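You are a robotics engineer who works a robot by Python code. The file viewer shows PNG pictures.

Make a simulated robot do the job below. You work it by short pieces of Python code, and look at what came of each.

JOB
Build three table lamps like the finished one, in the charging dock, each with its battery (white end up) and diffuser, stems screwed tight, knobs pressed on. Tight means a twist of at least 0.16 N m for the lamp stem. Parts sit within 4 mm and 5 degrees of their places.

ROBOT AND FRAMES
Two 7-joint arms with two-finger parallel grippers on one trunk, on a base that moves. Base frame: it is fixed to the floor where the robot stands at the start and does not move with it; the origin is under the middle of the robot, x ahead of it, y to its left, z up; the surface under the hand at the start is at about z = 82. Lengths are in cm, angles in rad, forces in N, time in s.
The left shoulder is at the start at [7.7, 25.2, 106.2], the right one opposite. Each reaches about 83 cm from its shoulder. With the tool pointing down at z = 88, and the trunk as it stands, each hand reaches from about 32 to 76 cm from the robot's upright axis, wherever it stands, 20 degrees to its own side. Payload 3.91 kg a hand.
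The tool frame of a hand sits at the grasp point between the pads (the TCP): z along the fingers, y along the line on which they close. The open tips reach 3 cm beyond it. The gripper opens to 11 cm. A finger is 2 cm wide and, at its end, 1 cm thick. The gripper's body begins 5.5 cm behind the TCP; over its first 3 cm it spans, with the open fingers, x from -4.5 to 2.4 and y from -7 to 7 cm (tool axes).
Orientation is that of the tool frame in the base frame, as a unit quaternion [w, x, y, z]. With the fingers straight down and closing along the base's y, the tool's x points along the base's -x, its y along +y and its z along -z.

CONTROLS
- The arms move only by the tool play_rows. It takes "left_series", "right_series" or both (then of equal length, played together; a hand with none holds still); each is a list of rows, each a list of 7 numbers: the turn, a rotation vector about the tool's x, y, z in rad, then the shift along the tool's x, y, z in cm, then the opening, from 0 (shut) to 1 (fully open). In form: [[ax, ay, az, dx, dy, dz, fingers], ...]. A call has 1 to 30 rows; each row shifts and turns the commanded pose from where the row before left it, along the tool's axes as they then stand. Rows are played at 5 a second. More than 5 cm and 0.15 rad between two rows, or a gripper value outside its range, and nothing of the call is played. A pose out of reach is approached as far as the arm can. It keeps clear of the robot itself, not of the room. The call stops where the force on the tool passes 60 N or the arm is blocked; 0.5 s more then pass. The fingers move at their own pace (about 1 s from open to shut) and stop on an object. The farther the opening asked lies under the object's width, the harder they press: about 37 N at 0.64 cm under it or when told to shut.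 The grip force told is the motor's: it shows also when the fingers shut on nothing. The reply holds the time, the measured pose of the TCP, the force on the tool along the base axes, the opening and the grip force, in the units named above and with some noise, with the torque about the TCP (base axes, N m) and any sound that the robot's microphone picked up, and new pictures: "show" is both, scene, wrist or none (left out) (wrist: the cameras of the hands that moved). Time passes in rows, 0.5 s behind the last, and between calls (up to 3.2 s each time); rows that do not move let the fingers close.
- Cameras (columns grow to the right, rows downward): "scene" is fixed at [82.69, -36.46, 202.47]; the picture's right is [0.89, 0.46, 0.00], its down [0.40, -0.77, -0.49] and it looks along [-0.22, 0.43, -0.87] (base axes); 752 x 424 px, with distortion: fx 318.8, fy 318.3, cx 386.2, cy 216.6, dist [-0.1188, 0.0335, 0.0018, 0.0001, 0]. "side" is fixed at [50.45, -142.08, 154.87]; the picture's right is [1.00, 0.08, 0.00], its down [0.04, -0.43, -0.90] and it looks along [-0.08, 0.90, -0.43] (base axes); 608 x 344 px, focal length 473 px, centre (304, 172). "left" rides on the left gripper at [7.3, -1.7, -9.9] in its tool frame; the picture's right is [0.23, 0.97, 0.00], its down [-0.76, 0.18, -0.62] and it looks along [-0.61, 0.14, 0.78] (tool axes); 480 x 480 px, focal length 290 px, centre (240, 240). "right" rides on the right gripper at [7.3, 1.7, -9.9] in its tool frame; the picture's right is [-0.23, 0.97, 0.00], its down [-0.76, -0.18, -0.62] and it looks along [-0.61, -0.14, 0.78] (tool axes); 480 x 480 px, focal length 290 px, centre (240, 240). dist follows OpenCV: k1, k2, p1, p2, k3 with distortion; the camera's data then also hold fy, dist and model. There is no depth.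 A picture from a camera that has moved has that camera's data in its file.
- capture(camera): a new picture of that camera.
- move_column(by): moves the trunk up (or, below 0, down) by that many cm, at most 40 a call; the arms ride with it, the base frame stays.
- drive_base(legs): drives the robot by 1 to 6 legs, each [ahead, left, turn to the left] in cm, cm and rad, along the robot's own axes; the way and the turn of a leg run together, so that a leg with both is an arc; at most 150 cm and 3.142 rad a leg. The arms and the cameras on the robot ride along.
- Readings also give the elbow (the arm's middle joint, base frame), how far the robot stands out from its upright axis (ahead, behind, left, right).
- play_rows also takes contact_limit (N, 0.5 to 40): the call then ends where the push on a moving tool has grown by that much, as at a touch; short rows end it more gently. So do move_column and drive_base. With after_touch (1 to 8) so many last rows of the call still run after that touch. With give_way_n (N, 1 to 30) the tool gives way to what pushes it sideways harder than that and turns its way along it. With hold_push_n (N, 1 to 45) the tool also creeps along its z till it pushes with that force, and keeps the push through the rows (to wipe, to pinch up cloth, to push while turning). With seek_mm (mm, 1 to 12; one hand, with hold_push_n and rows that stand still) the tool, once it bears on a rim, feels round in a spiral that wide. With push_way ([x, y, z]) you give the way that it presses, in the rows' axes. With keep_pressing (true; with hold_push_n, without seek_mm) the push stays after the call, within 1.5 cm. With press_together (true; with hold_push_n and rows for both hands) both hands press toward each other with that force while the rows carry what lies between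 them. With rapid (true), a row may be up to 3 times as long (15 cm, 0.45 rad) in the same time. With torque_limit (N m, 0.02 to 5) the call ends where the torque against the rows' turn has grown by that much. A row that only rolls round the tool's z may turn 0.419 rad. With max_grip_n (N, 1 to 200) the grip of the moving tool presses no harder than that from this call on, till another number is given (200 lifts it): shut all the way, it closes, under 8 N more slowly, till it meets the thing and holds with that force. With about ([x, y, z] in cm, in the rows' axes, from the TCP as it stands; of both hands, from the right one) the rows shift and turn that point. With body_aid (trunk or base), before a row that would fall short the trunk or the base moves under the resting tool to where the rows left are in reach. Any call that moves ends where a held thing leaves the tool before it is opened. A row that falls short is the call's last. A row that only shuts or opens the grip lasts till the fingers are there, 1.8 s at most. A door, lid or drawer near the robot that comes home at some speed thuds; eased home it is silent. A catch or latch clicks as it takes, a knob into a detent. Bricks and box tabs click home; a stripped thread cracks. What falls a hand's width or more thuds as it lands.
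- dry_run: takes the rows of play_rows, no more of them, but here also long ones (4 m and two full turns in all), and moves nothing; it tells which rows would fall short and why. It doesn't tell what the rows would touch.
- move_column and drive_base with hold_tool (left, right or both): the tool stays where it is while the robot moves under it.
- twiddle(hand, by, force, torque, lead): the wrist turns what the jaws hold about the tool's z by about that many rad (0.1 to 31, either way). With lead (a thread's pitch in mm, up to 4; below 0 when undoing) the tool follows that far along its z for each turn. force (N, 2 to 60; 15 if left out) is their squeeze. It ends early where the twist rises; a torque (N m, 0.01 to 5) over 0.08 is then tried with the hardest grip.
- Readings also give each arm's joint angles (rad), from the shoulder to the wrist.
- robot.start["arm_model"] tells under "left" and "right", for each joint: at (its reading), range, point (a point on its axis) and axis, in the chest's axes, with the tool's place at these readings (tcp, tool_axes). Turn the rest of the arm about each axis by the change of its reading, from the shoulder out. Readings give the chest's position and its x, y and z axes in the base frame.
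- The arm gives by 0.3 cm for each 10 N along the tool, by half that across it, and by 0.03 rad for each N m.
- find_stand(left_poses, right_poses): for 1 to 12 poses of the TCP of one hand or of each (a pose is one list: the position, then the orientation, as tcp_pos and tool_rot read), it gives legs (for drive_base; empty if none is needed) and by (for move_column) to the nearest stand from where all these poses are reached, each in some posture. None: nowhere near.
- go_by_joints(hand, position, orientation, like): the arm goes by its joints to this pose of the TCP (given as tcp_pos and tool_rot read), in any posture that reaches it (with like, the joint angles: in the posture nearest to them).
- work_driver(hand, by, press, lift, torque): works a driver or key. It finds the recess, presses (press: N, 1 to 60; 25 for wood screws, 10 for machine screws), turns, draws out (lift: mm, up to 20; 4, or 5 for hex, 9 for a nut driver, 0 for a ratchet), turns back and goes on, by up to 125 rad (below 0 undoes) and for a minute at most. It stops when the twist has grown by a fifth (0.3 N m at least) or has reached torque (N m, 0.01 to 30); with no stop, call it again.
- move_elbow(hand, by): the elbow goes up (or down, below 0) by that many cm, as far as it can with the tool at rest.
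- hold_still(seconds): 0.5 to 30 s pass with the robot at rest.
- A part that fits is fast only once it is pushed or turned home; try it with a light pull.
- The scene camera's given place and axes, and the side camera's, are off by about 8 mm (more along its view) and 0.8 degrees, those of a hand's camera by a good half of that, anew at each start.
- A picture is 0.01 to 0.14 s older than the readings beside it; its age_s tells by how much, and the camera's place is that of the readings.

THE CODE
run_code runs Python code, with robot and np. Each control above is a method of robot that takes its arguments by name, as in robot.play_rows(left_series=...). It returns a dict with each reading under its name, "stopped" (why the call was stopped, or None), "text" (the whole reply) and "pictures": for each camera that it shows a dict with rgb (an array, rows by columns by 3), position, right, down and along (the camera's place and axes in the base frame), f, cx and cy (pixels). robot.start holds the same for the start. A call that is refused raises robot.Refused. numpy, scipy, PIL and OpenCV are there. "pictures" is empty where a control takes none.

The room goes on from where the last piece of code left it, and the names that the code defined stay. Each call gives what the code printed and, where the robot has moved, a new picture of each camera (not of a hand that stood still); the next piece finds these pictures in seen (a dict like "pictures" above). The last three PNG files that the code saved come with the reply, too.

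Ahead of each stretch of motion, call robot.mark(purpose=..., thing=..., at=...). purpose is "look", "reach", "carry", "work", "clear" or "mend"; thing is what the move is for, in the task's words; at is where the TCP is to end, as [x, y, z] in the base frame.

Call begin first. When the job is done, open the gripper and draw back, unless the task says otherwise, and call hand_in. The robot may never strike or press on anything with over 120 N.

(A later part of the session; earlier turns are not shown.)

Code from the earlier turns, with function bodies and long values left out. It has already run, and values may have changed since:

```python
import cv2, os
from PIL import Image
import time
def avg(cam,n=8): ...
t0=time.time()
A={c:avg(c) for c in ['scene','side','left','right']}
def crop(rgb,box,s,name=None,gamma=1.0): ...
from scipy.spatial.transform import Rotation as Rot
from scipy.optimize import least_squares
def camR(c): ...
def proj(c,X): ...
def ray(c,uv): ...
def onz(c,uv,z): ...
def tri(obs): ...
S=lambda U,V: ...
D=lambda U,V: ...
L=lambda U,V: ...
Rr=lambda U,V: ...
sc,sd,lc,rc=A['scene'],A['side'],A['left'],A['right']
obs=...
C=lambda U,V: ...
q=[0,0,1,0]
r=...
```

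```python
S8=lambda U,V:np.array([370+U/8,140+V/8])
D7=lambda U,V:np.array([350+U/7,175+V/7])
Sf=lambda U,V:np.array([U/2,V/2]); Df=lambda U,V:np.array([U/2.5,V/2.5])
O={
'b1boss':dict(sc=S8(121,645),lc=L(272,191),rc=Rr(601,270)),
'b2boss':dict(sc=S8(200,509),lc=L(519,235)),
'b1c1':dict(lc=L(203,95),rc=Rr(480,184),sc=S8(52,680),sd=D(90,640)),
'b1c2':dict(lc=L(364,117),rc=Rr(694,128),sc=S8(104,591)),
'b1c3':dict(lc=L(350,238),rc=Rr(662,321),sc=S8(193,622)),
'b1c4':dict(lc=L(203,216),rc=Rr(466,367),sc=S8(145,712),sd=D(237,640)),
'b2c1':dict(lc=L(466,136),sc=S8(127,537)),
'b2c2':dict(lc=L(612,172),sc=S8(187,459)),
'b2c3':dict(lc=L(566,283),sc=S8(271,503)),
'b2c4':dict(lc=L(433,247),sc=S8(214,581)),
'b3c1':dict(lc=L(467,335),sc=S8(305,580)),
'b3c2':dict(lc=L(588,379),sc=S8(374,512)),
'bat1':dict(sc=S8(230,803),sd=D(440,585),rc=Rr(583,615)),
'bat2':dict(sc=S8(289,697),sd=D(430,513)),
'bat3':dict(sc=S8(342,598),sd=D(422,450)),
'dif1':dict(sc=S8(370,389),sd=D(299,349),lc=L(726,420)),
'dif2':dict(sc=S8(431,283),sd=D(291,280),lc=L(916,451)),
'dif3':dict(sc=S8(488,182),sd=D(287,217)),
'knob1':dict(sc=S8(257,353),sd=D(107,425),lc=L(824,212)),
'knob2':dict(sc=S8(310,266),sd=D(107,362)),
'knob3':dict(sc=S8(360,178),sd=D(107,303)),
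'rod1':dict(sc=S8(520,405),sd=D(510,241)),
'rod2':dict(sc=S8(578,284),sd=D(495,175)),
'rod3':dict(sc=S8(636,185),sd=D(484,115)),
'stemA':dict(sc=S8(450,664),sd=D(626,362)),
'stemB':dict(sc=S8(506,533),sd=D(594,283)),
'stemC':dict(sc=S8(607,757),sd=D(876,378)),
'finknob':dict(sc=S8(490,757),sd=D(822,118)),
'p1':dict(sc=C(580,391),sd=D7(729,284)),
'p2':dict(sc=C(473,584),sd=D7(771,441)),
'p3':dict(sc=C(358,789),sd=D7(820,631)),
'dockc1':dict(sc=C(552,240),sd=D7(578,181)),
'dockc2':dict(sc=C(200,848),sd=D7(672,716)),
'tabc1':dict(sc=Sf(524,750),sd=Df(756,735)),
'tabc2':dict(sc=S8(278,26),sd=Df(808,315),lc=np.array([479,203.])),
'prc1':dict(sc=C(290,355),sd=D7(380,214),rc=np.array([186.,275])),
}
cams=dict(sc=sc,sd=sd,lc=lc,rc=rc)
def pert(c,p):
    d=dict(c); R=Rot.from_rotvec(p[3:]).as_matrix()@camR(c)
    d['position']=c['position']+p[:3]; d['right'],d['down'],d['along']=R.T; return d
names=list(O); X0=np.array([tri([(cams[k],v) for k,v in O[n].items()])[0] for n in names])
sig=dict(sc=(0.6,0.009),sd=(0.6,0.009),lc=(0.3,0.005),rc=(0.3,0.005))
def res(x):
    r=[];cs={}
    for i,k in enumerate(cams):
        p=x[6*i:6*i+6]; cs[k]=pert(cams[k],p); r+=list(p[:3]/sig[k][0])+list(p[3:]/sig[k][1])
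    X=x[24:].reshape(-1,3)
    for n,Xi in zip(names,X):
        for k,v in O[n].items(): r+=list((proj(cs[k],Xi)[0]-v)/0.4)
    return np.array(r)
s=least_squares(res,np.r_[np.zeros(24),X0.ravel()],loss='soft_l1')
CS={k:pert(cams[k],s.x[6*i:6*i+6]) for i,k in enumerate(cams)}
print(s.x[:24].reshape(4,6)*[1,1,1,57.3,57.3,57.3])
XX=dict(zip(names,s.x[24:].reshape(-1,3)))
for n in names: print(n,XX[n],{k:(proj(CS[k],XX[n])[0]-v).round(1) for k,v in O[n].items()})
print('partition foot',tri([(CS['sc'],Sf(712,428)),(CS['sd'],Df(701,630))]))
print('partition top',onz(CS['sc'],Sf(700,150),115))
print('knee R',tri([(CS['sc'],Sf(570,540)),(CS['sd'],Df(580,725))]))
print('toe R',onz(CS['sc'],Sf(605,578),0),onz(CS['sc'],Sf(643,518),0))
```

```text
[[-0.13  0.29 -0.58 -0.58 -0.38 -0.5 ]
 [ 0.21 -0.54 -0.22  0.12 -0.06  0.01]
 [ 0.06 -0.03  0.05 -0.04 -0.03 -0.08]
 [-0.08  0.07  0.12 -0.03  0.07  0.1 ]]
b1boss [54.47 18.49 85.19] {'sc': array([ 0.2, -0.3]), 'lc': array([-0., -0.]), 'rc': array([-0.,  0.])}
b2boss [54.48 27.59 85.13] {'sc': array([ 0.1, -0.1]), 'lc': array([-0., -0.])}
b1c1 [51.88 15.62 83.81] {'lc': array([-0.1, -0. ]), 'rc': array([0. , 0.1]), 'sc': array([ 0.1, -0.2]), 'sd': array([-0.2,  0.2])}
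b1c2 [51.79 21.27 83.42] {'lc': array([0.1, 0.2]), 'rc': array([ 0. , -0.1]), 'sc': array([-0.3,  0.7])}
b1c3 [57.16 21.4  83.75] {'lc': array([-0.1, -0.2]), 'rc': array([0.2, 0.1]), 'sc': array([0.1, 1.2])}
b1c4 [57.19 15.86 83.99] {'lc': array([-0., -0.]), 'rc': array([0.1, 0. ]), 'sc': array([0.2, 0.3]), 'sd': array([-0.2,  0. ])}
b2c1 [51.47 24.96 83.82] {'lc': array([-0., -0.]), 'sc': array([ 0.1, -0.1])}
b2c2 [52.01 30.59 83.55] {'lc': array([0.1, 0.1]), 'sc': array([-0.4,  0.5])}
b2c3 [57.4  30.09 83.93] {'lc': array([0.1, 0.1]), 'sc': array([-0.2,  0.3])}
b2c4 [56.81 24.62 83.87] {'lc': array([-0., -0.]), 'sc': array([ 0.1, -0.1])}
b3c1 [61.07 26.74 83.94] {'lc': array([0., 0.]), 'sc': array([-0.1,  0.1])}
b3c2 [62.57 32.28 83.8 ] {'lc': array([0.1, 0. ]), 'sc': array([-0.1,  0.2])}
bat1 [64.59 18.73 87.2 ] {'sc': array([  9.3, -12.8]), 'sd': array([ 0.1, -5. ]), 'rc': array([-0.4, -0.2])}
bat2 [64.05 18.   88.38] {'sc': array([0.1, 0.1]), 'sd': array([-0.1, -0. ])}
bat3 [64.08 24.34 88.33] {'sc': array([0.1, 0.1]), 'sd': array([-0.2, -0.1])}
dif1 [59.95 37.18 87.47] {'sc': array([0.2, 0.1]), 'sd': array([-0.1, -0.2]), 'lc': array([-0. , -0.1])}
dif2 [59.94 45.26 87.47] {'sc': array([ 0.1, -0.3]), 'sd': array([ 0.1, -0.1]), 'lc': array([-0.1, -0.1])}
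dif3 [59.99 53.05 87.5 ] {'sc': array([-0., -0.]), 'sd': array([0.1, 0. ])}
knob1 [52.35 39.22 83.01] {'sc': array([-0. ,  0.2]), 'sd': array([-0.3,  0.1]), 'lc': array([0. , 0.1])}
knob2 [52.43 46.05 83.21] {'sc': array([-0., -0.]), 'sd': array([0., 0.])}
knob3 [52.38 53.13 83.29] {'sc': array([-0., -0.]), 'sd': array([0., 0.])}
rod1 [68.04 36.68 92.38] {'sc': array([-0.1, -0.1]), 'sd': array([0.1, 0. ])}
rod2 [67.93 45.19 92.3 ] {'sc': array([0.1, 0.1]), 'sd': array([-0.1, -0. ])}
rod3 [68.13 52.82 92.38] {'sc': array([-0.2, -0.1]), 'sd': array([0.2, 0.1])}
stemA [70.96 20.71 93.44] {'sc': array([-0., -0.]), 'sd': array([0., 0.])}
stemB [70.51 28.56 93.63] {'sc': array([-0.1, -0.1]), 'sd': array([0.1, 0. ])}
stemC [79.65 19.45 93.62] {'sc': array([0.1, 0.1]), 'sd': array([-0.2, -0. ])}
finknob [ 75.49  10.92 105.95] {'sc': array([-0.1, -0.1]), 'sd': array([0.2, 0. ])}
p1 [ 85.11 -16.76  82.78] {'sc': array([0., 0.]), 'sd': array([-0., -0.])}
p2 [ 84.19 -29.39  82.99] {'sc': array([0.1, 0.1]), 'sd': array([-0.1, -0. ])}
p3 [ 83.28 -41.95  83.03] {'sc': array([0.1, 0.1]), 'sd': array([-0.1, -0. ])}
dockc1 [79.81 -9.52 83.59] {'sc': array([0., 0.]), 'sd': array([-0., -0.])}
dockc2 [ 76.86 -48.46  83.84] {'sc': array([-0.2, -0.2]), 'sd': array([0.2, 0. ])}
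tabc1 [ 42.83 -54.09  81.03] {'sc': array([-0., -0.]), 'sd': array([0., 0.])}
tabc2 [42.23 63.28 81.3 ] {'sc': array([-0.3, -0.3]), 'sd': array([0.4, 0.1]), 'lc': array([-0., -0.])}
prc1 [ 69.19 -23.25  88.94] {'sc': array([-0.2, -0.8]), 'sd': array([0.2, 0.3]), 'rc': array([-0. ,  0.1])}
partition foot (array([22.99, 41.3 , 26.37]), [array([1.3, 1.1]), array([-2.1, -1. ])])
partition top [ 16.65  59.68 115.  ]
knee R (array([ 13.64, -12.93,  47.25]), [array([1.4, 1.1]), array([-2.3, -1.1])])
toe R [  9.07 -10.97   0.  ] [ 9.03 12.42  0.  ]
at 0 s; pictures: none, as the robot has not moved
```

```python
O['bat1']=dict(sc=S8(230,803),sd=D(440,585)); O['bat2']['rc']=Rr(583,615)
s=least_squares(res,s.x,loss='soft_l1')
CS={k:pert(cams[k],s.x[6*i:6*i+6]) for i,k in enumerate(cams)}
XX=dict(zip(names,s.x[24:].reshape(-1,3)))
for n in ['bat1','bat2','bat3','p1','p2','p3','stemA','stemB','stemC','finknob']: print(n,XX[n])
def ony(c,uv,y):
    d=ray(c,uv); return c['position']+d*(y-c['position'][1])/d[1]
print('part top',ony(CS['sd'],Df(642,160),41.3),ony(CS['sd'],Df(690,150),41.3),ony(CS['sd'],Df(655,625),41.3))
for n,uv in dict(sh1=S8(640,668),sh2=S8(717,503),sh3=S8(787,350)).items(): print(n,onz(CS['sc'],uv,87.5))
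for n,uv in dict(sh1=S8(629,700),sh2=S8(702,541),sh3=S8(770,392)).items(): print(n,onz(CS['sc'],uv,82.3))
AM=robot.start['arm_model']
def qR(q): return Rot.from_quat([q[1],q[2],q[3],q[0]]).as_matrix()
def Rq(R):
    q=Rot.from_matrix(R).as_quat(); return [float(q[3]),float(q[0]),float(q[1]),float(q[2])]
def Rz(a): return Rot.from_rotvec([0,0,a]).as_matrix()
def Ry(a): return Rot.from_rotvec([0,a,0]).as_matrix()
DOWN=qR([0,0,1,0])
def down(yaw_deg,tilt_deg=0): return Rz(np.radians(yaw_deg))@Ry(-np.radians(tilt_deg))@DOWN
def rod(a,t):
    K=np.array([[0,-a[2],a[1]],[a[2],0,-a[0]],[-a[1],a[0],0]]); return np.eye(3)+np.sin(t)*K+(1-np.cos(t))*K@K
def fk(h,q,chest):
    m=AM[h]; R=chest[1].copy(); t=chest[0].copy(); pts=[];ax=[]
    for i in range(7):
        a=np.array(m['axis'][i]);a/=np.linalg.norm(a);p=np.array(m['point'][i])
        pts.append(R@p+t); ax.append(R@a)
        Ri=rod(a,q[i]-m['at'][i]); t=t+R@(p-Ri@p); R=R@Ri
    return R@np.array(m['tcp'])+t, R@np.array(m['tool_axes']).T, np.array(pts), np.array(ax)
st=robot.start
ch0=(np.array(st['chest position']),np.array(st['chest axes']).T)
for h in ['left','right']:
    p,R,pts,ax=fk(h,st[h+'_joint angles'],ch0); print(p,R,pts)
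def rows_long(p0,R0,poses,g=1):
    rows=[]
    for p,R in poses:
        rows.append(list(Rot.from_matrix(R0.T@R).as_rotvec())+list(R0.T@(np.array(p)-p0))+[g]); p0,R0=np.array(p,float),R
    return [[float(x) for x in r] for r in rows]
def test(h,stand,poses):
    x,y,a=stand; Rb=Rz(np.radians(a))
    ps=[(Rb.T@(np.array(p,float)-[x,y,0])+[.15,.36,0],Rb.T@R) for p,R in poses]
    r=robot.dry_run(**{h+'_series':rows_long(np.array(st[h+'_tcp_pos']),qR(st[h+'_tool_rot']),ps)})
    return r
r=test('left',(24,-14,-35),[([55,18,100],down(0)),([55,18,85],down(0)),([60,10,103],down(0)),([83,-42,95],down(0)),([83,-42,85],down(0)),([83,-42,108],down(0)),([60,10,110],down(0)),([79,53,100],down(30)),([79,53,87],down(30)),([52,53,85],down(30))])
print(r)
```

```text
bat1 [64.04 11.53 88.23]
bat2 [64.04 18.3  88.09]
bat3 [64.13 24.42 88.17]
p1 [ 85.1  -16.77  82.66]
p2 [ 84.17 -29.41  82.9 ]
p3 [ 83.24 -41.96  82.96]
stemA [71.02 20.78 93.28]
stemB [70.57 28.65 93.45]
stemC [79.7  19.5  93.44]
finknob [ 75.55  10.95 105.81]
part top [ 16.55  41.3  114.03] [ 24.2   41.3  115.72] [15.2  41.3  26.41]
sh1 [79.12 27.98 87.5 ]
sh2 [79.19 38.98 87.5 ]
sh3 [79.22 49.96 87.5 ]
sh1 [79.14 28.87 82.3 ]
sh2 [79.15 39.74 82.3 ]
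sh3 [79.17 50.7  82.3 ]
[ 35.25  24.94 109.03] [[-1. -0. -0.]
 [-0.  1. -0.]
 [ 0. -0. -1.]] [[  7.61  18.24 106.09]
 [  7.61  25.24 106.09]
 [  9.33  32.77 112.43]
 [ 15.78  48.91 128.22]
 [ 23.24  41.97 129.63]
 [ 35.25  24.95 128.03]
 [ 35.25  24.95 122.53]]
[ 42.53  -7.26 115.45] [[-1.  0.  0.]
 [ 0.  1. -0.]
 [-0. -0. -1.]] [[  7.61 -18.16 106.09]
 [  7.61 -25.16 106.09]
 [ 16.18 -28.6  109.91]
 [ 36.62 -33.96 120.16]
 [ 40.27 -26.02 125.55]
 [ 42.51  -7.25 134.44]
 [ 42.51  -7.25 128.95]]
{'stopped': None, 'text': 'left hand would fall short: row 1, 2, 3, 4, 5, 6, 7 (row 1: joint 4 at its end (1 is at the shoulder); short by 21.2 cm and 0.367 rad; another posture of the arm reaches the last pose; with body_aid the robot looks for a place from which the rows are in reach)', 'left hand would fall short': 'row 1, 2, 3, 4, 5, 6, 7 (row 1: joint 4 at its end (1 is at the shoulder); short by 21.2 cm and 0.367 rad; another posture of the arm reaches the last pose; with body_aid the robot looks for a place from which the rows are in reach)', 'pictures': {}}
at 0 s; pictures: scene, side
```

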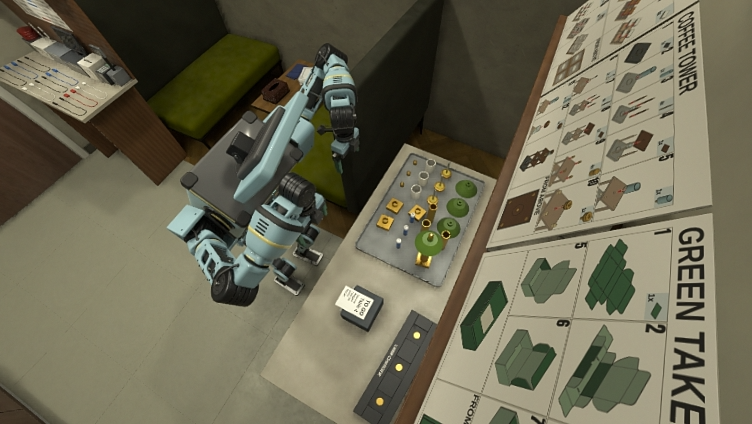

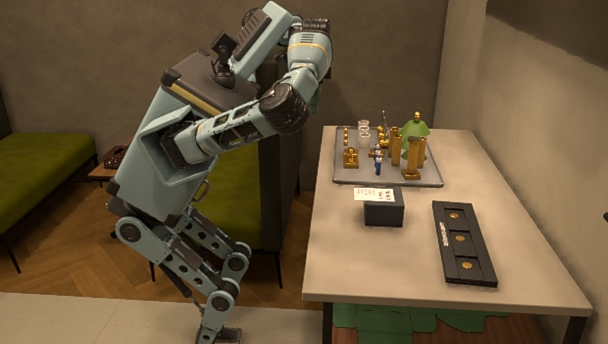

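```python
LIM={h:np.array(AM[h]['range']) for h in AM}
def chest_at(x,y,a,dz=0):
    Rb=Rz(np.radians(a)); return (Rb@np.array([5.85,-0.25,107.2+dz])+[x,y,0], Rb@ch0[1])
def jac(p,pts,ax): return np.vstack([np.cross(ax,p-pts).T/20,ax.T])
def ik(h,q,chest,p,R,it=60,k0=0.0,lam=1e-4):
    q=np.array(q,float); lo,hi=LIM[h].T
    for i in range(it):
        p1,R1,pts,ax=fk(h,q,chest)
        e=np.r_[(p-p1)/20,Rot.from_matrix(R@R1.T).as_rotvec()]
        if np.abs(e).max()<1e-3: break
        J=jac(p1,pts,ax); n=np.linalg.norm(e); ee=e*min(1,0.4/n)
        free=np.ones(7)
        for _ in range(3):
            Jf=J*free; dq=Jf.T@np.linalg.solve(Jf@Jf.T+lam*np.eye(6)*(1+100*n),ee)
            bad=((q+dq<lo+.02)&(dq<0))|((q+dq>hi-.02)&(dq>0))
            if not bad.any(): break
            free[bad]=0
        q=np.clip(q+dq,lo+.02,hi-.02)
    return q,np.abs(e).max()
rng=np.random.default_rng(0)
def sols(h,chest,p,R,n=25):
    out=[]
    for i in range(n):
        q,e=ik(h,rng.uniform(*LIM[h].T),chest,np.array(p,float),R)
        if e<2e-3: out.append(q)
    return out
# reach map for left arm, tool down, relative to the shoulder
chest=chest_at(0,0,0); sh=np.array([7.6,25.0])
t0=time.time()
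for z in (85,105):
  print('z',z)
  for ang in (-45,-20,0,30,60,90,110,130):
    line=''
    for d in (22,27,32,45,56,59,61,63):
        a=np.radians(ang); p=[*(sh+d*np.array([np.cos(a),np.sin(a)])),z]
        ss=sols('left',chest,p,down(ang),8)
        if ss:
            ez=[fk('left',q,chest)[2][3][2] for q in ss]; line+=f' {d}:{len(ss)}[{min(ez):.0f},{max(ez):.0f}]'
        else: line+=f' {d}:-'
    print(ang,line)
print(time.time()-t0)
```

```text
z 85
-45  22:- 27:2[95,129] 32:4[93,125] 45:- 56:2[99,110] 59:4[98,112] 61:- 63:-
-20  22:- 27:3[103,122] 32:4[113,118] 45:3[93,124] 56:2[103,119] 59:4[99,105] 61:3[95,104] 63:2[99,108]
0  22:- 27:5[93,127] 32:5[98,125] 45:3[94,113] 56:2[111,117] 59:3[96,110] 61:5[98,112] 63:5[100,110]
30  22:- 27:5[105,129] 32:3[106,129] 45:6[93,125] 56:6[95,117] 59:4[97,112] 61:6[100,113] 63:7[102,110]
60  22:- 27:6[94,128] 32:4[101,132] 45:5[93,113] 56:7[95,114] 59:7[98,116] 61:5[106,114] 63:8[100,111]
90  22:- 27:3[99,109] 32:4[93,100] 45:5[95,128] 56:7[107,120] 59:6[105,117] 61:6[99,115] 63:8[100,111]
110  22:- 27:4[113,131] 32:6[97,125] 45:6[94,127] 56:6[95,120] 59:8[95,117] 61:7[106,115] 63:8[100,110]
130  22:- 27:7[92,132] 32:7[94,131] 45:5[98,111] 56:5[105,108] 59:6[101,110] 61:7[101,114] 63:7[102,108]
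z 105
-45  22:1[110,110] 27:1[128,128] 32:1[129,129] 45:3[112,129] 56:3[112,124] 59:5[117,119] 61:- 63:-
-20  22:2[123,124] 27:2[110,130] 32:2[125,129] 45:1[112,112] 56:1[117,117] 59:3[113,123] 61:2[115,116] 63:-
0  22:3[112,134] 27:4[116,134] 32:1[118,118] 45:5[111,124] 56:2[112,124] 59:4[120,121] 61:5[114,119] 63:-
30  22:4[110,112] 27:4[114,133] 32:2[111,119] 45:4[111,126] 56:5[112,126] 59:3[112,121] 61:6[115,118] 63:-
60  22:5[110,122] 27:5[110,124] 32:3[111,113] 45:4[112,130] 56:4[112,117] 59:6[113,123] 61:6[114,119] 63:-
90  22:3[112,130] 27:3[111,111] 32:5[111,129] 45:5[112,124] 56:6[112,127] 59:6[113,123] 61:4[114,120] 63:-
110  22:5[111,119] 27:3[112,114] 32:3[114,127] 45:2[114,131] 56:4[118,126] 59:4[113,124] 61:4[114,119] 63:-
130  22:2[110,112] 27:2[110,111] 32:3[111,113] 45:- 56:3[112,116] 59:3[114,118] 61:6[113,119] 63:-
26.134799480438232
at 0 s; pictures: none, as the robot has not moved
```

```python
from scipy.spatial.transform import Slerp
LAMP=np.array([75.55,10.95])
def segd(a,b,P):
    d=b-a; t=np.clip((P-a)@d/(d@d),0,1); return np.linalg.norm(P-a-t[:,None]*d,axis=1).min()
an=np.linspace(0,2*np.pi,16,endpoint=False)
LP=np.vstack([np.c_[LAMP[0]+r*np.cos(an),LAMP[1]+r*np.sin(an),np.full(16,z)] for r,z in [(5.3,99.3),(2.8,103.5),(.8,106)]])
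def sim(h,q,chest,poses,verbose=True):
    q=np.array(q,float); p0,R0,_,_=fk(h,q,chest); out=[]
    for p,R in poses:
        p=np.array(p,float); n=int(max(np.linalg.norm(p-p0)/3,np.linalg.norm(Rot.from_matrix(R0.T@R).as_rotvec())/.1))+1
        sl=Slerp([0,1],Rot.from_matrix([R0,R])); em=0; cl=99
        for t in np.linspace(0,1,n+1)[1:]:
            q,e=ik(h,q,chest,p0+(p-p0)*t,sl(t).as_matrix(),it=15); em=max(em,e)
            pts=fk(h,q,chest)[2]; cl=min(cl,segd(pts[1],pts[3],LP),segd(pts[3],pts[5],LP))
        if verbose: print(p,'q',q,'elb',pts[3].round(0),'clr %.1f'%cl,'ERR %.2f'%em if em>0.01 else '')
        p0,R0=p,R
    return q
def base_for(shx,shy,a):
    o=Rz(np.radians(a))@np.array([7.55,24.95,0]); return (shx-o[0],shy-o[1],a)
path=[([54.5,18.5,98],down(0)),([54.5,18.5,87],down(0)),([56,15,99],down(0)),([70,-12,100],down(-5)),([83,-42,95],down(-5)),([83,-42,87],down(-5)),([83,-42,100],down(-5)),
([68,-8,102],down(0)),([64,18,99],down(0)),([64,18,88],down(0)),([64,18,99],down(0)),([68,-8,102],down(0)),([85,-17,100],down(0)),([85,-17,87],down(0)),([85,-17,105],down(0))]
for a in (-45,-60,-75):
    b=base_for(40,-9,a); print('STAND',b)
    sim('left',st['left_joint angles'],chest_at(*b),path)
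    print(test('left',b,path)['text'])
```

```text
STAND (np.float64(17.019029611437208), np.float64(-21.303657992645924), -45)
[54.5 18.5 98. ] q [ 2.    2.46 -1.27  2.11  1.81 -1.91  0.47] elb [ 40.  24. 110.] clr 11.3 ERR 0.48
[54.5 18.5 87. ] q [-0.11  2.45 -1.83  2.32  1.28  0.87  0.93] elb [ 67.  -2. 125.] clr 6.5 ERR 0.44
[56. 15. 99.] q [-0.72  2.53 -2.06  2.32  1.18  1.64  0.92] elb [ 72. -11. 115.] clr 15.8 
[ 70. -12. 100.] q [-0.97  2.53 -1.77  2.44  1.23  1.85  0.75] elb [ 73. -12. 108.] clr 13.5 ERR 1.02
[ 83. -42.  95.] q [-0.43  2.54  0.76  1.29  2.17 -1.32  1.11] elb [ 70. -15. 120.] clr 12.4 ERR 1.09
[ 83. -42.  87.] q [-0.55  2.54  0.73  1.32  2.12 -1.16  1.14] elb [ 71. -16. 117.] clr 27.0 
[ 83. -42. 100.] q [-0.39  2.54  0.83  1.23  2.17 -1.44  1.1 ] elb [ 69. -14. 121.] clr 27.3 
[ 68.  -8. 102.] q [ 1.61  1.99 -0.64  2.3   2.03 -1.76  1.24] elb [ 56.  19. 114.] clr 9.4 
[64. 18. 99.] q [ 2.08  2.54 -1.19  2.04  1.78 -1.88  0.32] elb [ 37.  24. 109.] clr 16.1 ERR 0.05
[64. 18. 88.] q [ 2.43  2.54 -1.51  2.09  1.47 -1.98  0.31] elb [38. 24. 99.] clr 9.5 ERR 0.10
[64. 18. 99.] q [ 2.21  2.54 -1.18  2.07  1.73 -1.98  0.33] elb [ 37.  24. 105.] clr 11.2 ERR 0.05
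[ 68.  -8. 102.] q [ 1.98  1.85 -0.89  2.3   1.98 -1.93  1.32] elb [ 58.  19. 109.] clr 14.7 
[ 85. -17. 100.] q [ 2.04  1.36 -1.07  1.67  1.59 -1.98  1.1 ] elb [ 70.   7. 107.] clr 5.6 
[ 85. -17.  87.] q [ 1.8   1.43 -1.21  1.75  1.53 -1.61  1.09] elb [ 68.   9. 105.] clr 4.7 
[ 85. -17. 105.] q [ 2.64  1.32 -1.65  1.59  1.71 -1.98  1.08] elb [ 69.   6. 111.] clr 4.9 
left hand would fall short: row 1, 2, 3, 4, 10, 11 (row 1: joint 4, 6 at its end (1 is at the shoulder); short by 32.4 cm and 0.524 rad; another posture of the arm reaches the last pose; with body_aid the robot looks for a place from which the rows are in reach)
STAND (np.float64(14.617666175578254), np.float64(-14.936508201427493), -60)
[54.5 18.5 98. ] q [ 1.98  2.55 -1.33  2.12  1.81 -1.97  0.65] elb [ 46.  24. 111.] clr 8.4 ERR 0.59
[54.5 18.5 87. ] q [ 0.75  2.55 -2.09  2.36  2.6  -0.11 -0.41] elb [ 55.   7. 131.] clr 4.1 ERR 0.56
[56. 15. 99.] q [ 0.65  2.55 -1.88  1.99  2.83 -0.92 -0.56] elb [ 57.   4. 132.] clr 8.8 ERR 0.51
[ 70. -12. 100.] q [ 1.89  2.02 -0.95  2.26  1.92 -1.81  1.28] elb [ 61.  16. 111.] clr 2.0 ERR 0.47
[ 83. -42.  95.] q [ 1.93  0.94 -0.98  1.29  1.32 -1.95  1.22] elb [ 73. -15. 103.] clr 6.4 
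[ 83. -42.  87.] q [ 1.78  0.97 -1.    1.32  1.31 -1.78  1.23] elb [ 73. -13. 100.] clr 19.4 
[ 83. -42. 100.] q [ 2.18  0.95 -1.22  1.23  1.46 -1.94  1.23] elb [ 73. -15. 108.] clr 19.8 
[ 68.  -8. 102.] q [ 2.14  2.08 -1.01  2.3   1.97 -1.98  1.35] elb [ 59.  18. 108.] clr 6.1 
[64. 18. 99.] q [ 2.06  2.49 -1.25  1.83  1.74 -1.99  0.43] elb [ 47.  24. 109.] clr 11.0 ERR 0.43
[64. 18. 88.] q [ 2.06  2.49 -1.52  1.87  1.65 -1.99  0.44] elb [ 47.  24. 108.] clr 2.8 ERR 0.39
[64. 18. 99.] q [ 2.06  2.49 -1.25  1.83  1.74 -1.99  0.43] elb [ 47.  24. 109.] clr 4.6 ERR 0.43
[ 68.  -8. 102.] q [ 1.99  2.14 -0.93  2.3   1.99 -1.89  1.3 ] elb [ 58.  19. 110.] clr 11.5 ERR 0.34
[ 85. -17. 100.] q [ 1.84  1.64 -0.91  1.67  1.63 -1.94  1.1 ] elb [ 69.   7. 108.] clr 6.4 
[ 85. -17.  87.] q [ 1.68  1.71 -1.18  1.75  1.62 -1.5   1.09] elb [ 68.   9. 108.] clr 6.3 
[ 85. -17. 105.] q [ 0.91  1.72  0.04  1.59  1.73 -1.96  1.08] elb [ 69.   7. 112.] clr 6.4 
left hand would fall short: row 1, 2, 3, 4, 9, 10, 11, 12 (row 1: the arm would meet the robot's body; short by 39.6 cm and 0.785 rad; another posture of the arm reaches the last pose; with body_aid the robot looks for a place from which the rows are in reach)
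STAND (np.float64(13.946066843563717), np.float64(-8.164795186825428), -75)
[54.5 18.5 98. ] q [ 1.85  2.47 -1.45  2.49  1.79 -1.99  1.34] elb [ 56.  19. 113.] clr 9.9 ERR 0.87
[54.5 18.5 87. ] q [-0.58  1.85 -1.91  2.32  1.53  1.44  0.82] elb [ 73.  -6. 110.] clr 10.6 ERR 0.75
[56. 15. 99.] q [-0.73  1.95 -2.22  2.32  1.23  1.78  0.87] elb [ 73. -10. 111.] clr 11.5 
[ 70. -12. 100.] q [-0.93  2.46 -1.87  2.17  1.33  1.82  1.47] elb [ 69. -26. 109.] clr 11.2 ERR 0.73
[ 83. -42.  95.] q [ 0.15  2.46 -0.61  1.74  0.71  0.36  2.68] elb [ 65. -15. 128.] clr 9.5 ERR 0.85
[ 83. -42.  87.] q [-0.05  2.46 -0.53  1.72  0.79  0.29  2.68] elb [ 66. -19. 125.] clr 32.6 ERR 0.53
[ 83. -42. 100.] q [ 0.24  2.46 -0.65  1.71  0.65  0.46  2.68] elb [ 64. -13. 129.] clr 32.2 ERR 0.65
[ 68.  -8. 102.] q [ 0.38  2.46 -1.51  1.69  0.27  1.36  2.68] elb [ 64.  -7. 130.] clr 13.5 ERR 0.63
[64. 18. 99.] q [-0.83  1.96 -2.07  2.07  1.35  1.83  1.16] elb [ 73. -10. 109.] clr 11.7 ERR 0.53
[64. 18. 88.] q [-0.77  2.01 -1.75  2.14  1.51  1.49  1.17] elb [ 73. -11. 109.] clr 7.5 
[64. 18. 99.] q [-0.83  1.96 -2.07  2.07  1.35  1.83  1.15] elb [ 73. -10. 109.] clr 8.7 
[ 68.  -8. 102.] q [-0.89  2.5  -2.09  2.25  1.18  1.95  1.48] elb [ 68. -27. 111.] clr 13.0 ERR 0.41
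[ 85. -17. 100.] q [-0.87  2.5  -1.88  1.27  1.5   1.95  2.51] elb [ 68. -27. 110.] clr 15.7 ERR 0.48
[ 85. -17.  87.] q [-0.87  2.5  -1.58  1.32  1.43  1.95  2.49] elb [ 68. -27. 110.] clr 25.0 ERR 0.35
[ 85. -17. 105.] q [-0.67  2.5  -1.93  1.15  1.35  1.95  2.58] elb [ 67. -26. 115.] clr 25.8 ERR 0.33
left hand would fall short: row 1, 2, 3, 4, 9, 10, 11, 12 (row 1: joint 4 at its end (1 is at the shoulder); short by 43.2 cm and 1.012 rad; another posture of the arm reaches the last pose; with body_aid the robot looks for a place from which the rows are in reach)
at 0 s; pictures: scene, side
```

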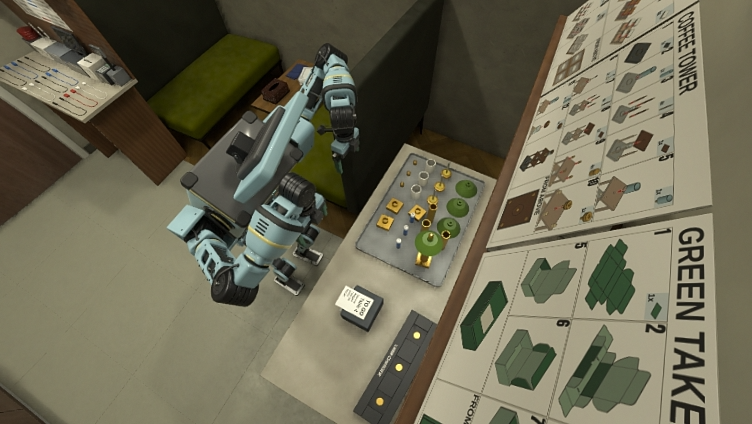

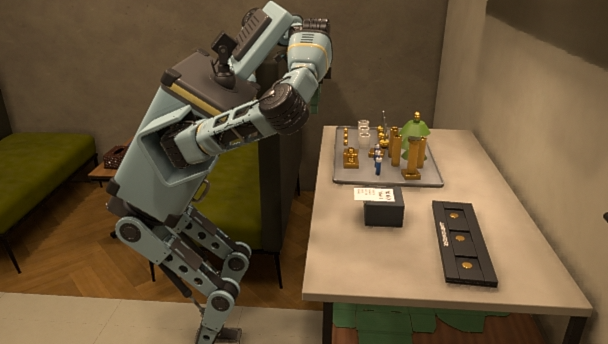

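```python
LOG=[]
def rec(r,tag=''):
    global cur
    if 'left_tcp_pos' in r:
        cur=r; LOG.append((tag,{k:v for k,v in r.items() if k not in('pictures',)}))
    return r
robot.mark(purpose='reach',thing='lamp base',at=[42.6,-7.2,129.6])
r=rec(robot.move_column(by=14),'column'); print(r['text'])
```

```text
t: 2.3
left_tcp_pos: [35.42, 25.01, 123.16]
left_tool_rot: [-0.001, 0.001, 1.0, 0.0]
left_wrist_force: [0.5, 1.1, 0.5]
left_ft_torque: [0.02, 0.01, -0.03]
left_gripper_width: 11.01
left_finger_force: 0.2
left_joint angles: [0.08, 2.424, 0.646, 2.068, 2.414, -1.388, 0.81]
left_elbow: [13.11, 45.69, 145.44]
right_tcp_pos: [42.67, -7.14, 129.4]
right_tool_rot: [-0.002, 0.001, 1.0, 0.002]
right_wrist_force: [1.0, 0.3, 0.4]
right_ft_torque: [0.02, 0.0, -0.01]
right_gripper_width: 10.98
right_finger_force: 0.1
right_joint angles: [2.3, 0.328, -1.255, 1.508, -1.173, 2.011, -1.806]
right_elbow: [33.51, -33.33, 134.43]
trunk travel left (down, up): [-46.5, 4.9]
robot x, y, heading: [0.16, 0.36, 0.001]
stands out: [47.2, 28.0, 53.6, 40.5]
chest position: [2.29, 0.07, 121.17]
chest axes: [[0.9476, -0.0001, -0.3196], [0.0, 1.0, -0.0003], [0.3196, 0.0002, 0.9476]]
at 2 s; pictures: scene, right, left, side
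```

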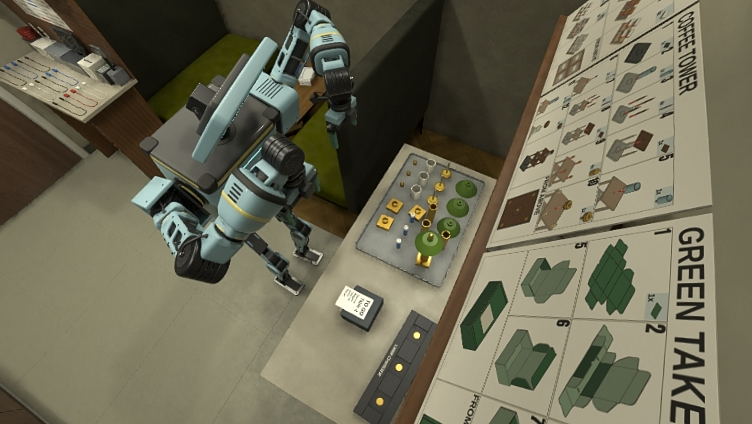

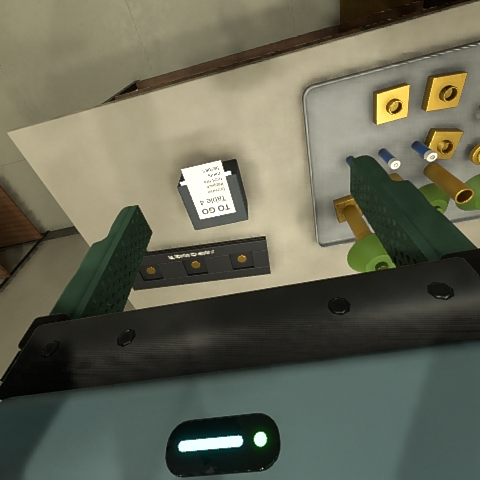

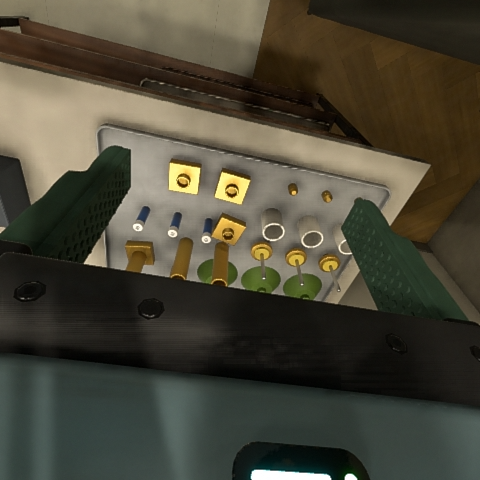

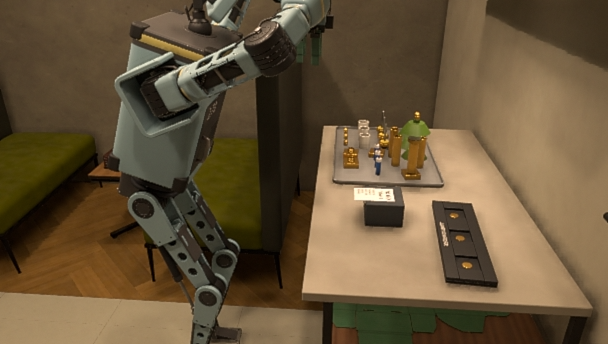

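```python
V={}  # stored views
V['R0']=dict(A['right'],tcp=np.array(st['right_tcp_pos']),R=qR(st['right_tool_rot']),hand='right')
V['L0']=dict(A['left'],tcp=np.array(st['left_tcp_pos']),R=qR(st['left_tool_rot']),hand='left')
def snap(name,h,n=4):
    ims=[];ps=[]
    for i in range(n):
        p=robot.capture(camera=h)['pictures'][h]; ims.append(p['rgb'].astype(np.float32)); ps.append(np.r_[p['position'],p['right'],p['down'],p['along']])
    q=dict(p); q['rgb']=np.clip(np.mean(ims,0)+.5,0,255).astype(np.uint8); m=np.mean(ps,0)
    q['position'],q['right'],q['down'],q['along']=m[:3],m[3:6],m[6:9],m[9:]; q['sd']=np.std(ps,0)
    q['hand']=h
    if h in('left','right'): q['tcp']=np.array(cur[h+'_tcp_pos']); q['R']=qR(cur[h+'_tool_rot'])
    V[name]=q; return q
for n,h in [('R1','right'),('L1','left'),('D1','side'),('S1','scene')]: q=snap(n,h,6); print(n,q['position'],q['sd'][:6]*100)
for n in ['R0','R1','L0','L1']:
    v=V[n]; print(n,v['R'].T@(v['position']-v['tcp']),(v['R'].T@camR(v)).ravel().round(4).tolist())
for nm,uv,y in [('kneeR',(224,297),-12),('hipR',(160,208),-16),('chest low',(190,180),-16),('chest top',(236,52),15),('handle',(214,140),0),('kneeL',(241,250),12)]:
    print(nm,ony(CS['sd'],np.array(uv,float),y))
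# shelves under table from two left views
print(tri([(V['L0'],np.array([128,90.])),(V['L1'],np.array([141,81.]))]))
print(tri([(V['L0'],np.array([326,102.])),(V['L1'],np.array([319,94.]))]))
print(tri([(V['R0'],np.array([129,87.])),(V['R1'],np.array([137,81.]))]))
crop(V['R1']['rgb'],(280,40,480,290),5,'a.png')
crop(V['L1']['rgb'],(90,110,400,310),4,'b.png')
crop(V['R1']['rgb'],(120,220,290,300),8,'c.png',0.6)
```

```text
R1 [ 35.4   -5.54 139.46] [0. 0. 0. 0. 0. 0.]
L1 [ 27.96  23.17 133.13] [0. 0. 0. 0. 0. 0.]
D1 [  50.45 -142.08  154.87] [0. 0. 0. 0. 0. 0.]
S1 [ 82.69 -36.46 202.47] [0. 0. 0. 0. 0. 0.]
R0 [ 7.37  1.72 -9.89] [-0.2238, -0.7623, -0.6073, 0.9746, -0.1754, -0.1391, -0.0005, -0.623, 0.7822]
R1 [  7.31   1.63 -10.02] [-0.2284, -0.7607, -0.6076, 0.9736, -0.1779, -0.1433, 0.0009, -0.6242, 0.7812]
L0 [ 7.3  -1.72 -9.76] [0.2292, -0.7608, -0.6072, 0.9734, 0.1794, 0.1426, 0.0004, -0.6237, 0.7817]
L1 [ 7.48 -1.85 -9.96] [0.2281, -0.7617, -0.6064, 0.9736, 0.1782, 0.1424, -0.0004, -0.6229, 0.7823]
kneeR [ 11.   -12.    42.73]
hipR [ -5.88 -16.    80.54]
chest low [  4.94 -16.    90.88]
chest top [ 14.58  15.   123.73]
handle [ 8.84  0.   97.89]
kneeL [12.38 12.   46.38]
(array([51.93, -3.01, 30.94]), [array([-0.2, -0.3]), array([0.2, 0.3])])
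(array([48.52, 63.77, -7.46]), [array([ 0.6, -0.5]), array([-0.6,  0.5])])
(array([ 49.62, -58.07, -13.33]), [array([-0.4, -0.5]), array([0.4, 0.4])])
at 2 s; pictures: a.png, b.png, c.png
```

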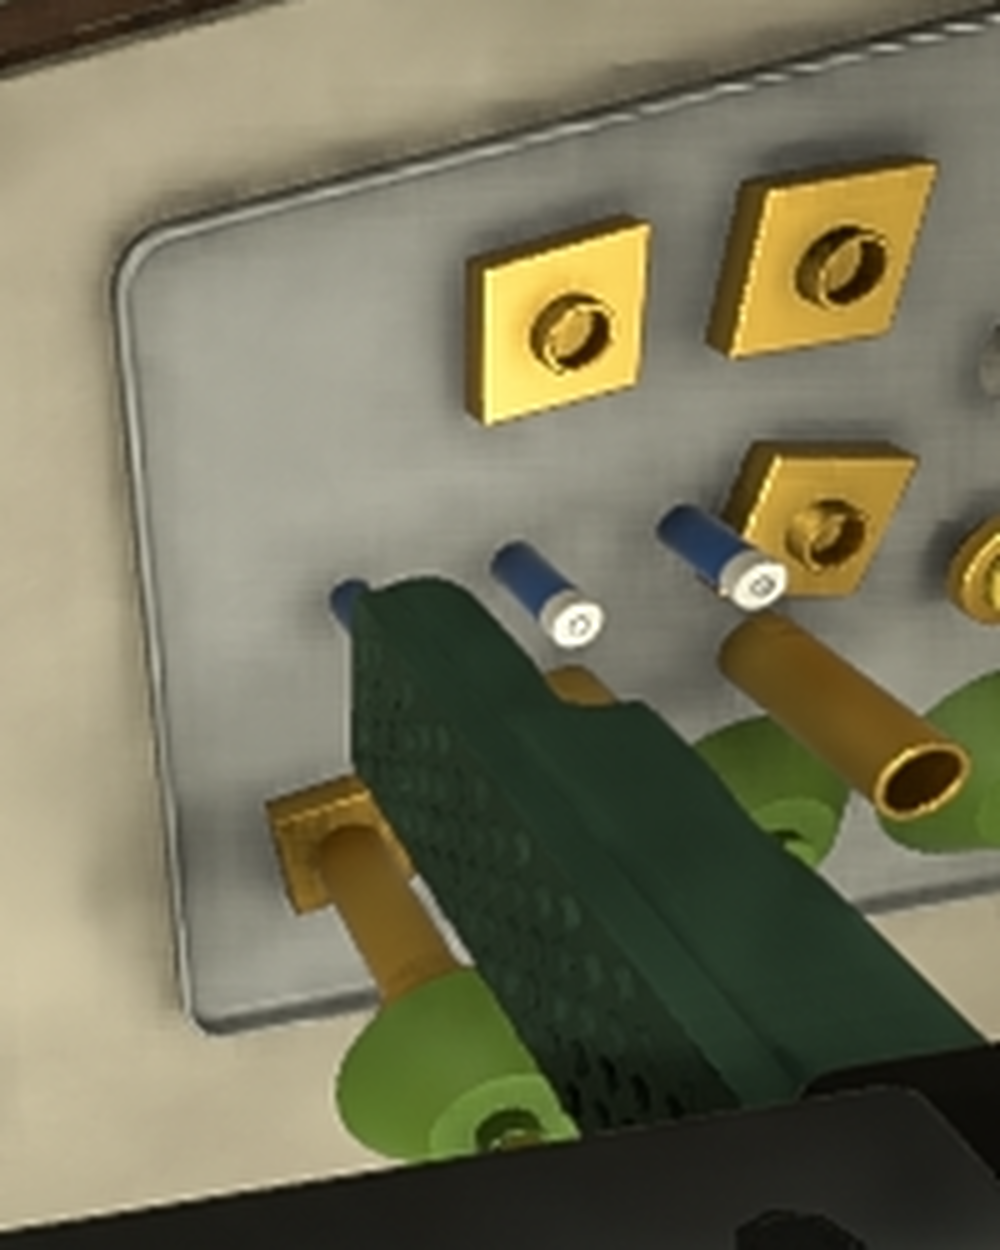

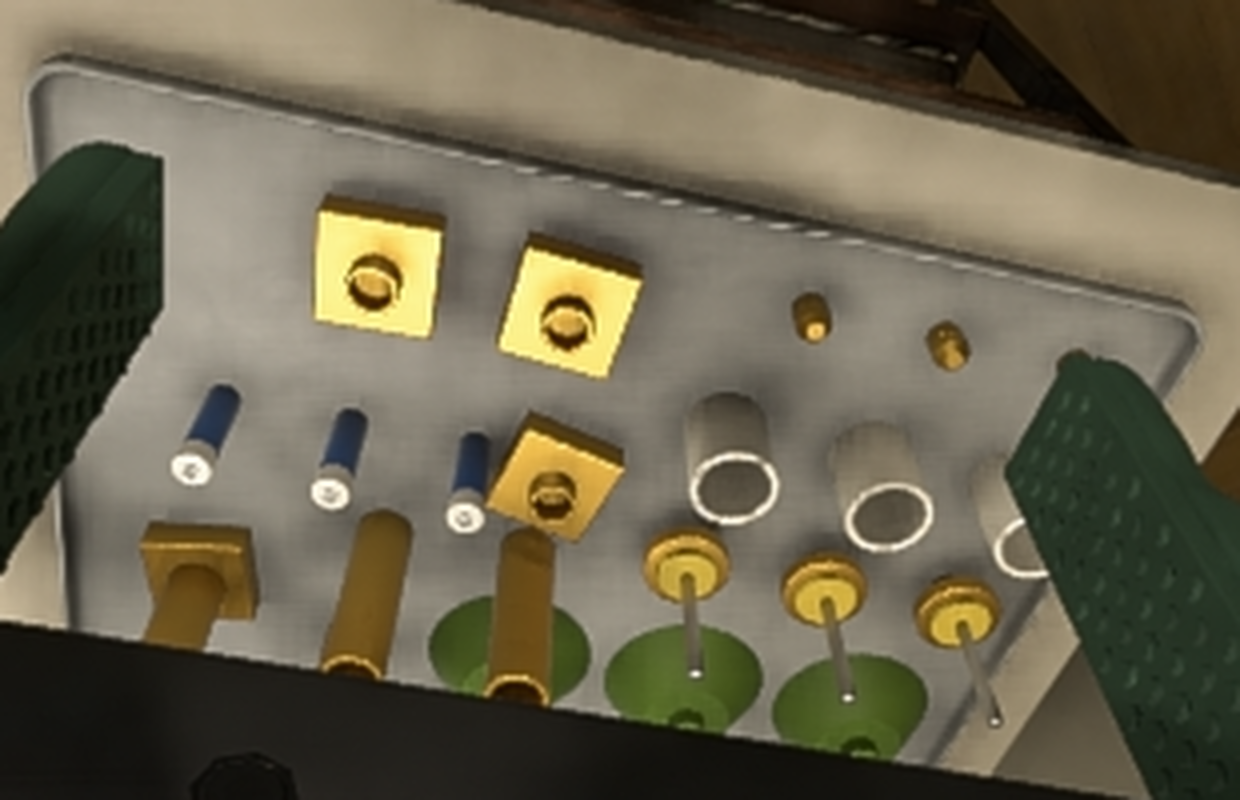

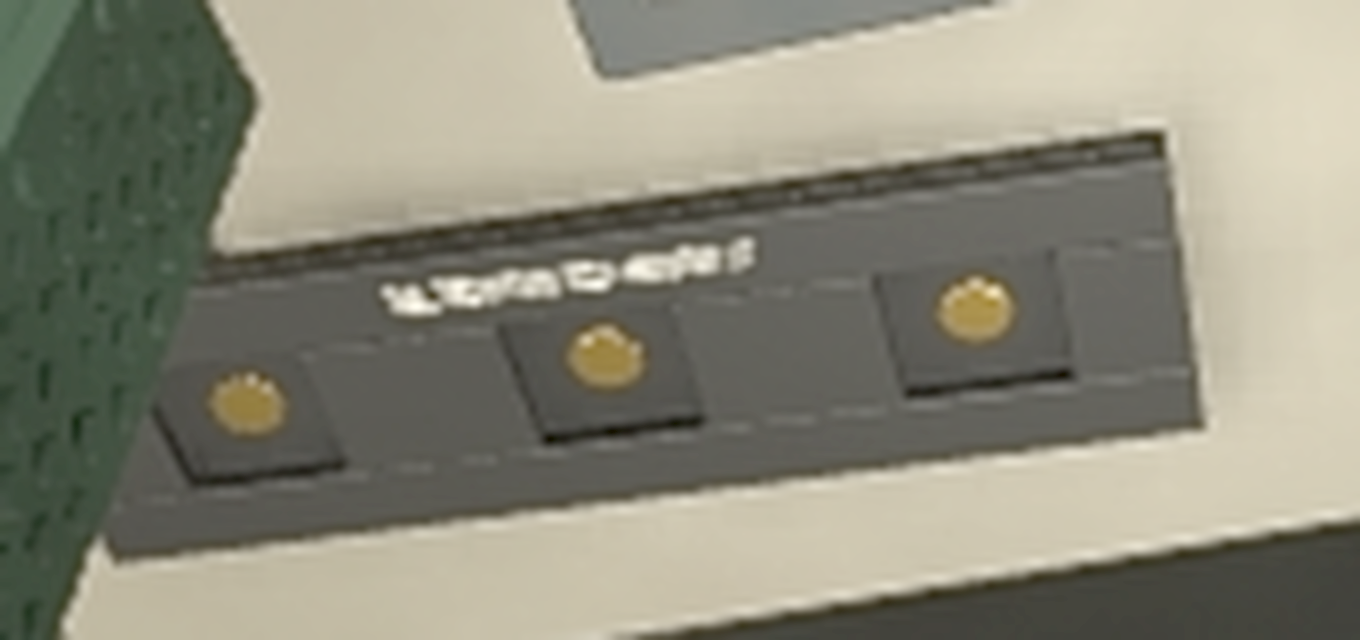

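```python
print(robot.start['pictures']['left']['position'],A['left']['position'])
def chest_now(): return (np.array(cur['chest position']),np.array(cur['chest axes']).T)
def chest_for(x,y,a):
    bx,by,bh=cur['robot x, y, heading']; c=chest_now(); Rb=Rz(np.radians(a)-bh)
    return (Rb@(c[0]-[bx,by,0])+[x,y,0],Rb@c[1])
def test(h,stand,poses):
    x,y,a=stand; bx,by,bh=cur['robot x, y, heading']; Rb=Rz(np.radians(a)-bh)
    ps=[(Rb.T@(np.array(p,float)-[x,y,0])+[bx,by,0],Rb.T@R) for p,R in poses]
    return robot.dry_run(**{h+'_series':rows_long(np.array(cur[h+'_tcp_pos']),qR(cur[h+'_tool_rot']),ps)})['text']
b=(26,2,30)
path=[([56,18,103],down(10)),([54.5,18.5,86],down(0)),([56,15,99],down(0)),([72,-12,100],down(-5)),([83,-42,95],down(-5)),([83,-42,87],down(-5)),([83,-42,100],down(-5)),
([68,-8,102],down(0)),([64,24,102],down(0)),([64,24,88],down(0)),([64,24,102],down(0)),([68,-8,102],down(0)),([85,-17,100],down(0)),([85,-17,87],down(0)),([85,-17,105],down(0))]
q=sim('right',cur['right_joint angles'],chest_for(*b),path); print(test('right',b,path))
path=[([70.6,28.6,108],down(20)),([70.6,28.6,94],down(20)),([70.6,28.6,108],down(20)),([62,10,108],down(10)),([83,-42,108],down(0)),([83,-42,96],down(0)),([83,-42,108],down(0)),([75,0,116],down(30)),([79.7,19.5,114],down(60)),([79.7,19.5,94.5],down(60))]
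q=sim('right',cur['right_joint angles'],chest_for(*b),path); print(test('right',b,path))
```

```text
[ 28.03  23.11 118.87] [ 28.03  23.11 118.87]
[ 56.  18. 103.] q [ 1.95  0.28 -1.57  2.04 -1.52  1.56 -1.03] elb [ 74.  -7. 122.] clr 19.6 
[54.5 18.5 86. ] q [ 1.67  0.21 -1.84  1.92 -1.89  1.36 -0.85] elb [ 72.  -6. 112.] clr 11.4 
[56. 15. 99.] q [ 1.89  0.36 -1.65  2.14 -1.62  1.51 -0.83] elb [ 75. -10. 120.] clr 12.4 
[ 72. -12. 100.] q [ 1.94  1.41 -1.68  2.35 -1.61  1.52 -1.6 ] elb [ 65. -42. 121.] clr 18.3 
[ 83. -42.  95.] q [ 1.89  1.83 -1.76  1.66 -1.59  1.38 -2.71] elb [ 54. -49. 120.] clr 27.5 
[ 83. -42.  87.] q [ 1.83  1.75 -1.96  1.57 -1.56  1.11 -2.71] elb [ 56. -48. 120.] clr 44.3 
[ 83. -42. 100.] q [ 1.94  1.85 -1.65  1.68 -1.59  1.54 -2.71] elb [ 53. -50. 120.] clr 44.3 
[ 68.  -8. 102.] q [ 1.96  1.28 -1.62  2.44 -1.55  1.56 -1.46] elb [ 68. -39. 121.] clr 24.7 
[ 64.  24. 102.] q [ 1.94  0.23 -1.6   1.67 -1.54  1.54 -1.17] elb [ 73.  -5. 122.] clr 16.6 
[64. 24. 88.] q [ 1.72  0.19 -1.76  1.58 -1.75  1.35 -1.19] elb [ 72.  -5. 114.] clr 8.2 
[ 64.  24. 102.] q [ 1.94  0.23 -1.6   1.67 -1.54  1.54 -1.17] elb [ 73.  -5. 122.] clr 9.4 
[ 68.  -8. 102.] q [ 1.96  1.28 -1.62  2.44 -1.55  1.56 -1.46] elb [ 68. -39. 121.] clr 16.7 
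[ 85. -17. 100.] q [ 1.92  1.38 -1.65  1.87 -1.58  1.52 -2.13] elb [ 66. -41. 121.] clr 24.9 
[ 85. -17.  87.] q [ 1.71  1.3  -1.79  1.77 -1.71  1.19 -2.12] elb [ 68. -40. 118.] clr 25.1 
[ 85. -17. 105.] q [ 2.01  1.38 -1.6   1.87 -1.52  1.65 -2.13] elb [ 66. -41. 122.] clr 25.9 
every row is in reach
[ 70.6  28.6 108. ] q [ 1.99  0.11 -1.5   1.28 -1.51  1.67 -1.8 ] elb [ 71.  -2. 124.] clr 19.3 
[70.6 28.6 94. ] q [ 1.78  0.11 -1.63  1.27 -1.66  1.47 -1.8 ] elb [ 71.  -2. 116.] clr 9.7 
[ 70.6  28.6 108. ] q [ 1.99  0.11 -1.5   1.28 -1.51  1.67 -1.8 ] elb [ 71.  -2. 124.] clr 11.6 
[ 62.  10. 108.] q [ 1.99  0.59 -1.45  2.18 -1.41  1.67 -1.19] elb [ 75. -18. 124.] clr 19.5 
[ 83. -42. 108.] q [ 1.94  1.83 -1.41  1.66 -1.56  1.77 -2.79] elb [ 54. -49. 121.] clr 23.9 
[ 83. -42.  96.] q [ 1.84  1.84 -1.7   1.66 -1.57  1.39 -2.79] elb [ 54. -50. 120.] clr 44.3 
[ 83. -42. 108.] q [ 1.94  1.83 -1.41  1.66 -1.56  1.77 -2.79] elb [ 54. -49. 121.] clr 44.3 
[ 75.   0. 116.] q [ 2.06  0.94 -1.31  1.98 -1.32  1.88 -2.05] elb [ 73. -29. 125.] clr 30.7 
[ 79.7  19.5 114. ] q [ 2.03  0.36 -1.39  1.3  -1.51  1.82 -2.7 ] elb [ 74. -10. 125.] clr 23.8 
[79.7 19.5 94.5] q [ 1.74  0.39 -1.53  1.36 -1.71  1.52 -2.69] elb [ 74. -11. 116.] clr 8.3 
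every row is in reach
at 2 s; pictures: scene, side
```

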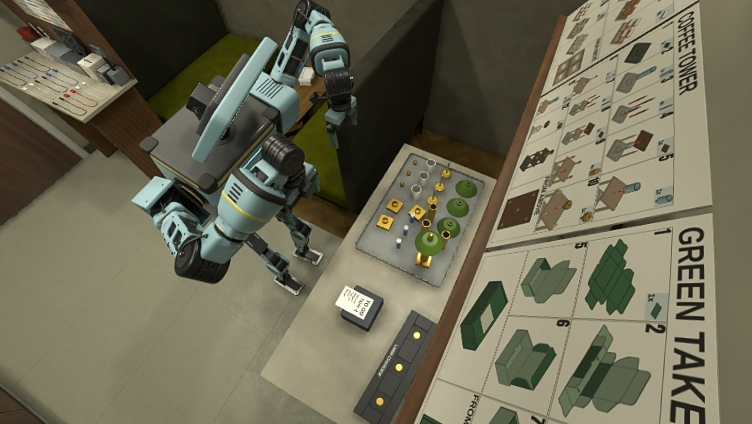

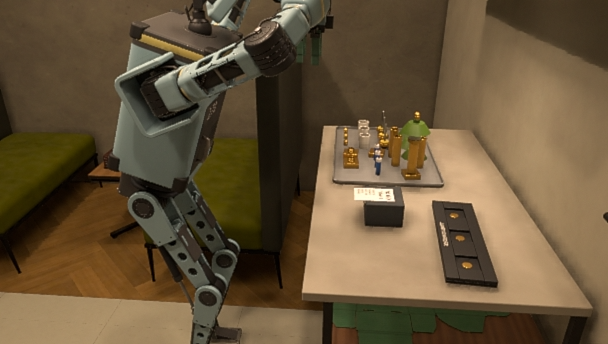

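```python
def drive_to(x,y,a_deg,**kw):
    bx,by,bh=cur['robot x, y, heading']; th=np.radians(a_deg)-bh
    d=(Rz(-bh)@np.array([x-bx,y-by,0]))[:2]
    if abs(th)>1e-3:
        Vm=np.array([[np.sin(th),-(1-np.cos(th))],[1-np.cos(th),np.sin(th)]])/th; d=np.linalg.solve(Vm,d)
    leg=[float(d[0]),float(d[1]),float(th)]; print('leg',np.round(leg,2))
    return rec(robot.drive_base(legs=[leg],**kw),'drive')
robot.mark(purpose='reach',thing='lamp base',at=[66.5,17,129.4])
r=drive_to(26,2,30); print(r['text'])
for n,h in [('R2','right'),('L2','left')]: q=snap(n,h,8)
crop(V['R2']['rgb'],(0,0,480,330),3,'a.png',0.8)
```

```text
leg [25.67 -5.18  0.52]
t: 8.6
left_tcp_pos: [42.27, 35.91, 123.21]
left_tool_rot: [0.0, -0.188, 0.982, 0.0]
left_wrist_force: [0.4, -0.8, 0.7]
left_ft_torque: [-0.02, 0.01, 0.02]
left_gripper_width: 11.01
left_finger_force: 0.1
left_joint angles: [0.082, 2.424, 0.646, 2.07, 2.414, -1.388, 0.81]
left_elbow: [13.85, 46.81, 145.73]
right_tcp_pos: [61.12, 8.72, 129.41]
right_tool_rot: [0.0, -0.187, 0.982, 0.001]
right_wrist_force: [0.2, -0.4, -0.4]
right_ft_torque: [0.01, 0.0, 0.03]
right_gripper_width: 10.98
right_finger_force: 0.0
right_joint angles: [2.302, 0.328, -1.255, 1.508, -1.173, 2.011, -1.805]
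right_elbow: [62.19, -18.69, 134.26]
trunk travel left (down, up): [-46.2, 5.2]
robot x, y, heading: [18.69, -0.38, 0.38]
stands out: [47.1, 28.0, 53.6, 40.6]
chest position: [20.75, 0.62, 121.32]
chest axes: [[0.8806, 0.3504, -0.319], [-0.3697, 0.9292, 0.0], [0.2964, 0.1179, 0.9477]]
stops so far: 1
stopped in leg 1: the robot was blocked (the scanner: something stands in the base's way); the commanded pose is now the measured one
at 9 s; pictures: scene, right, left, side, a.png
```

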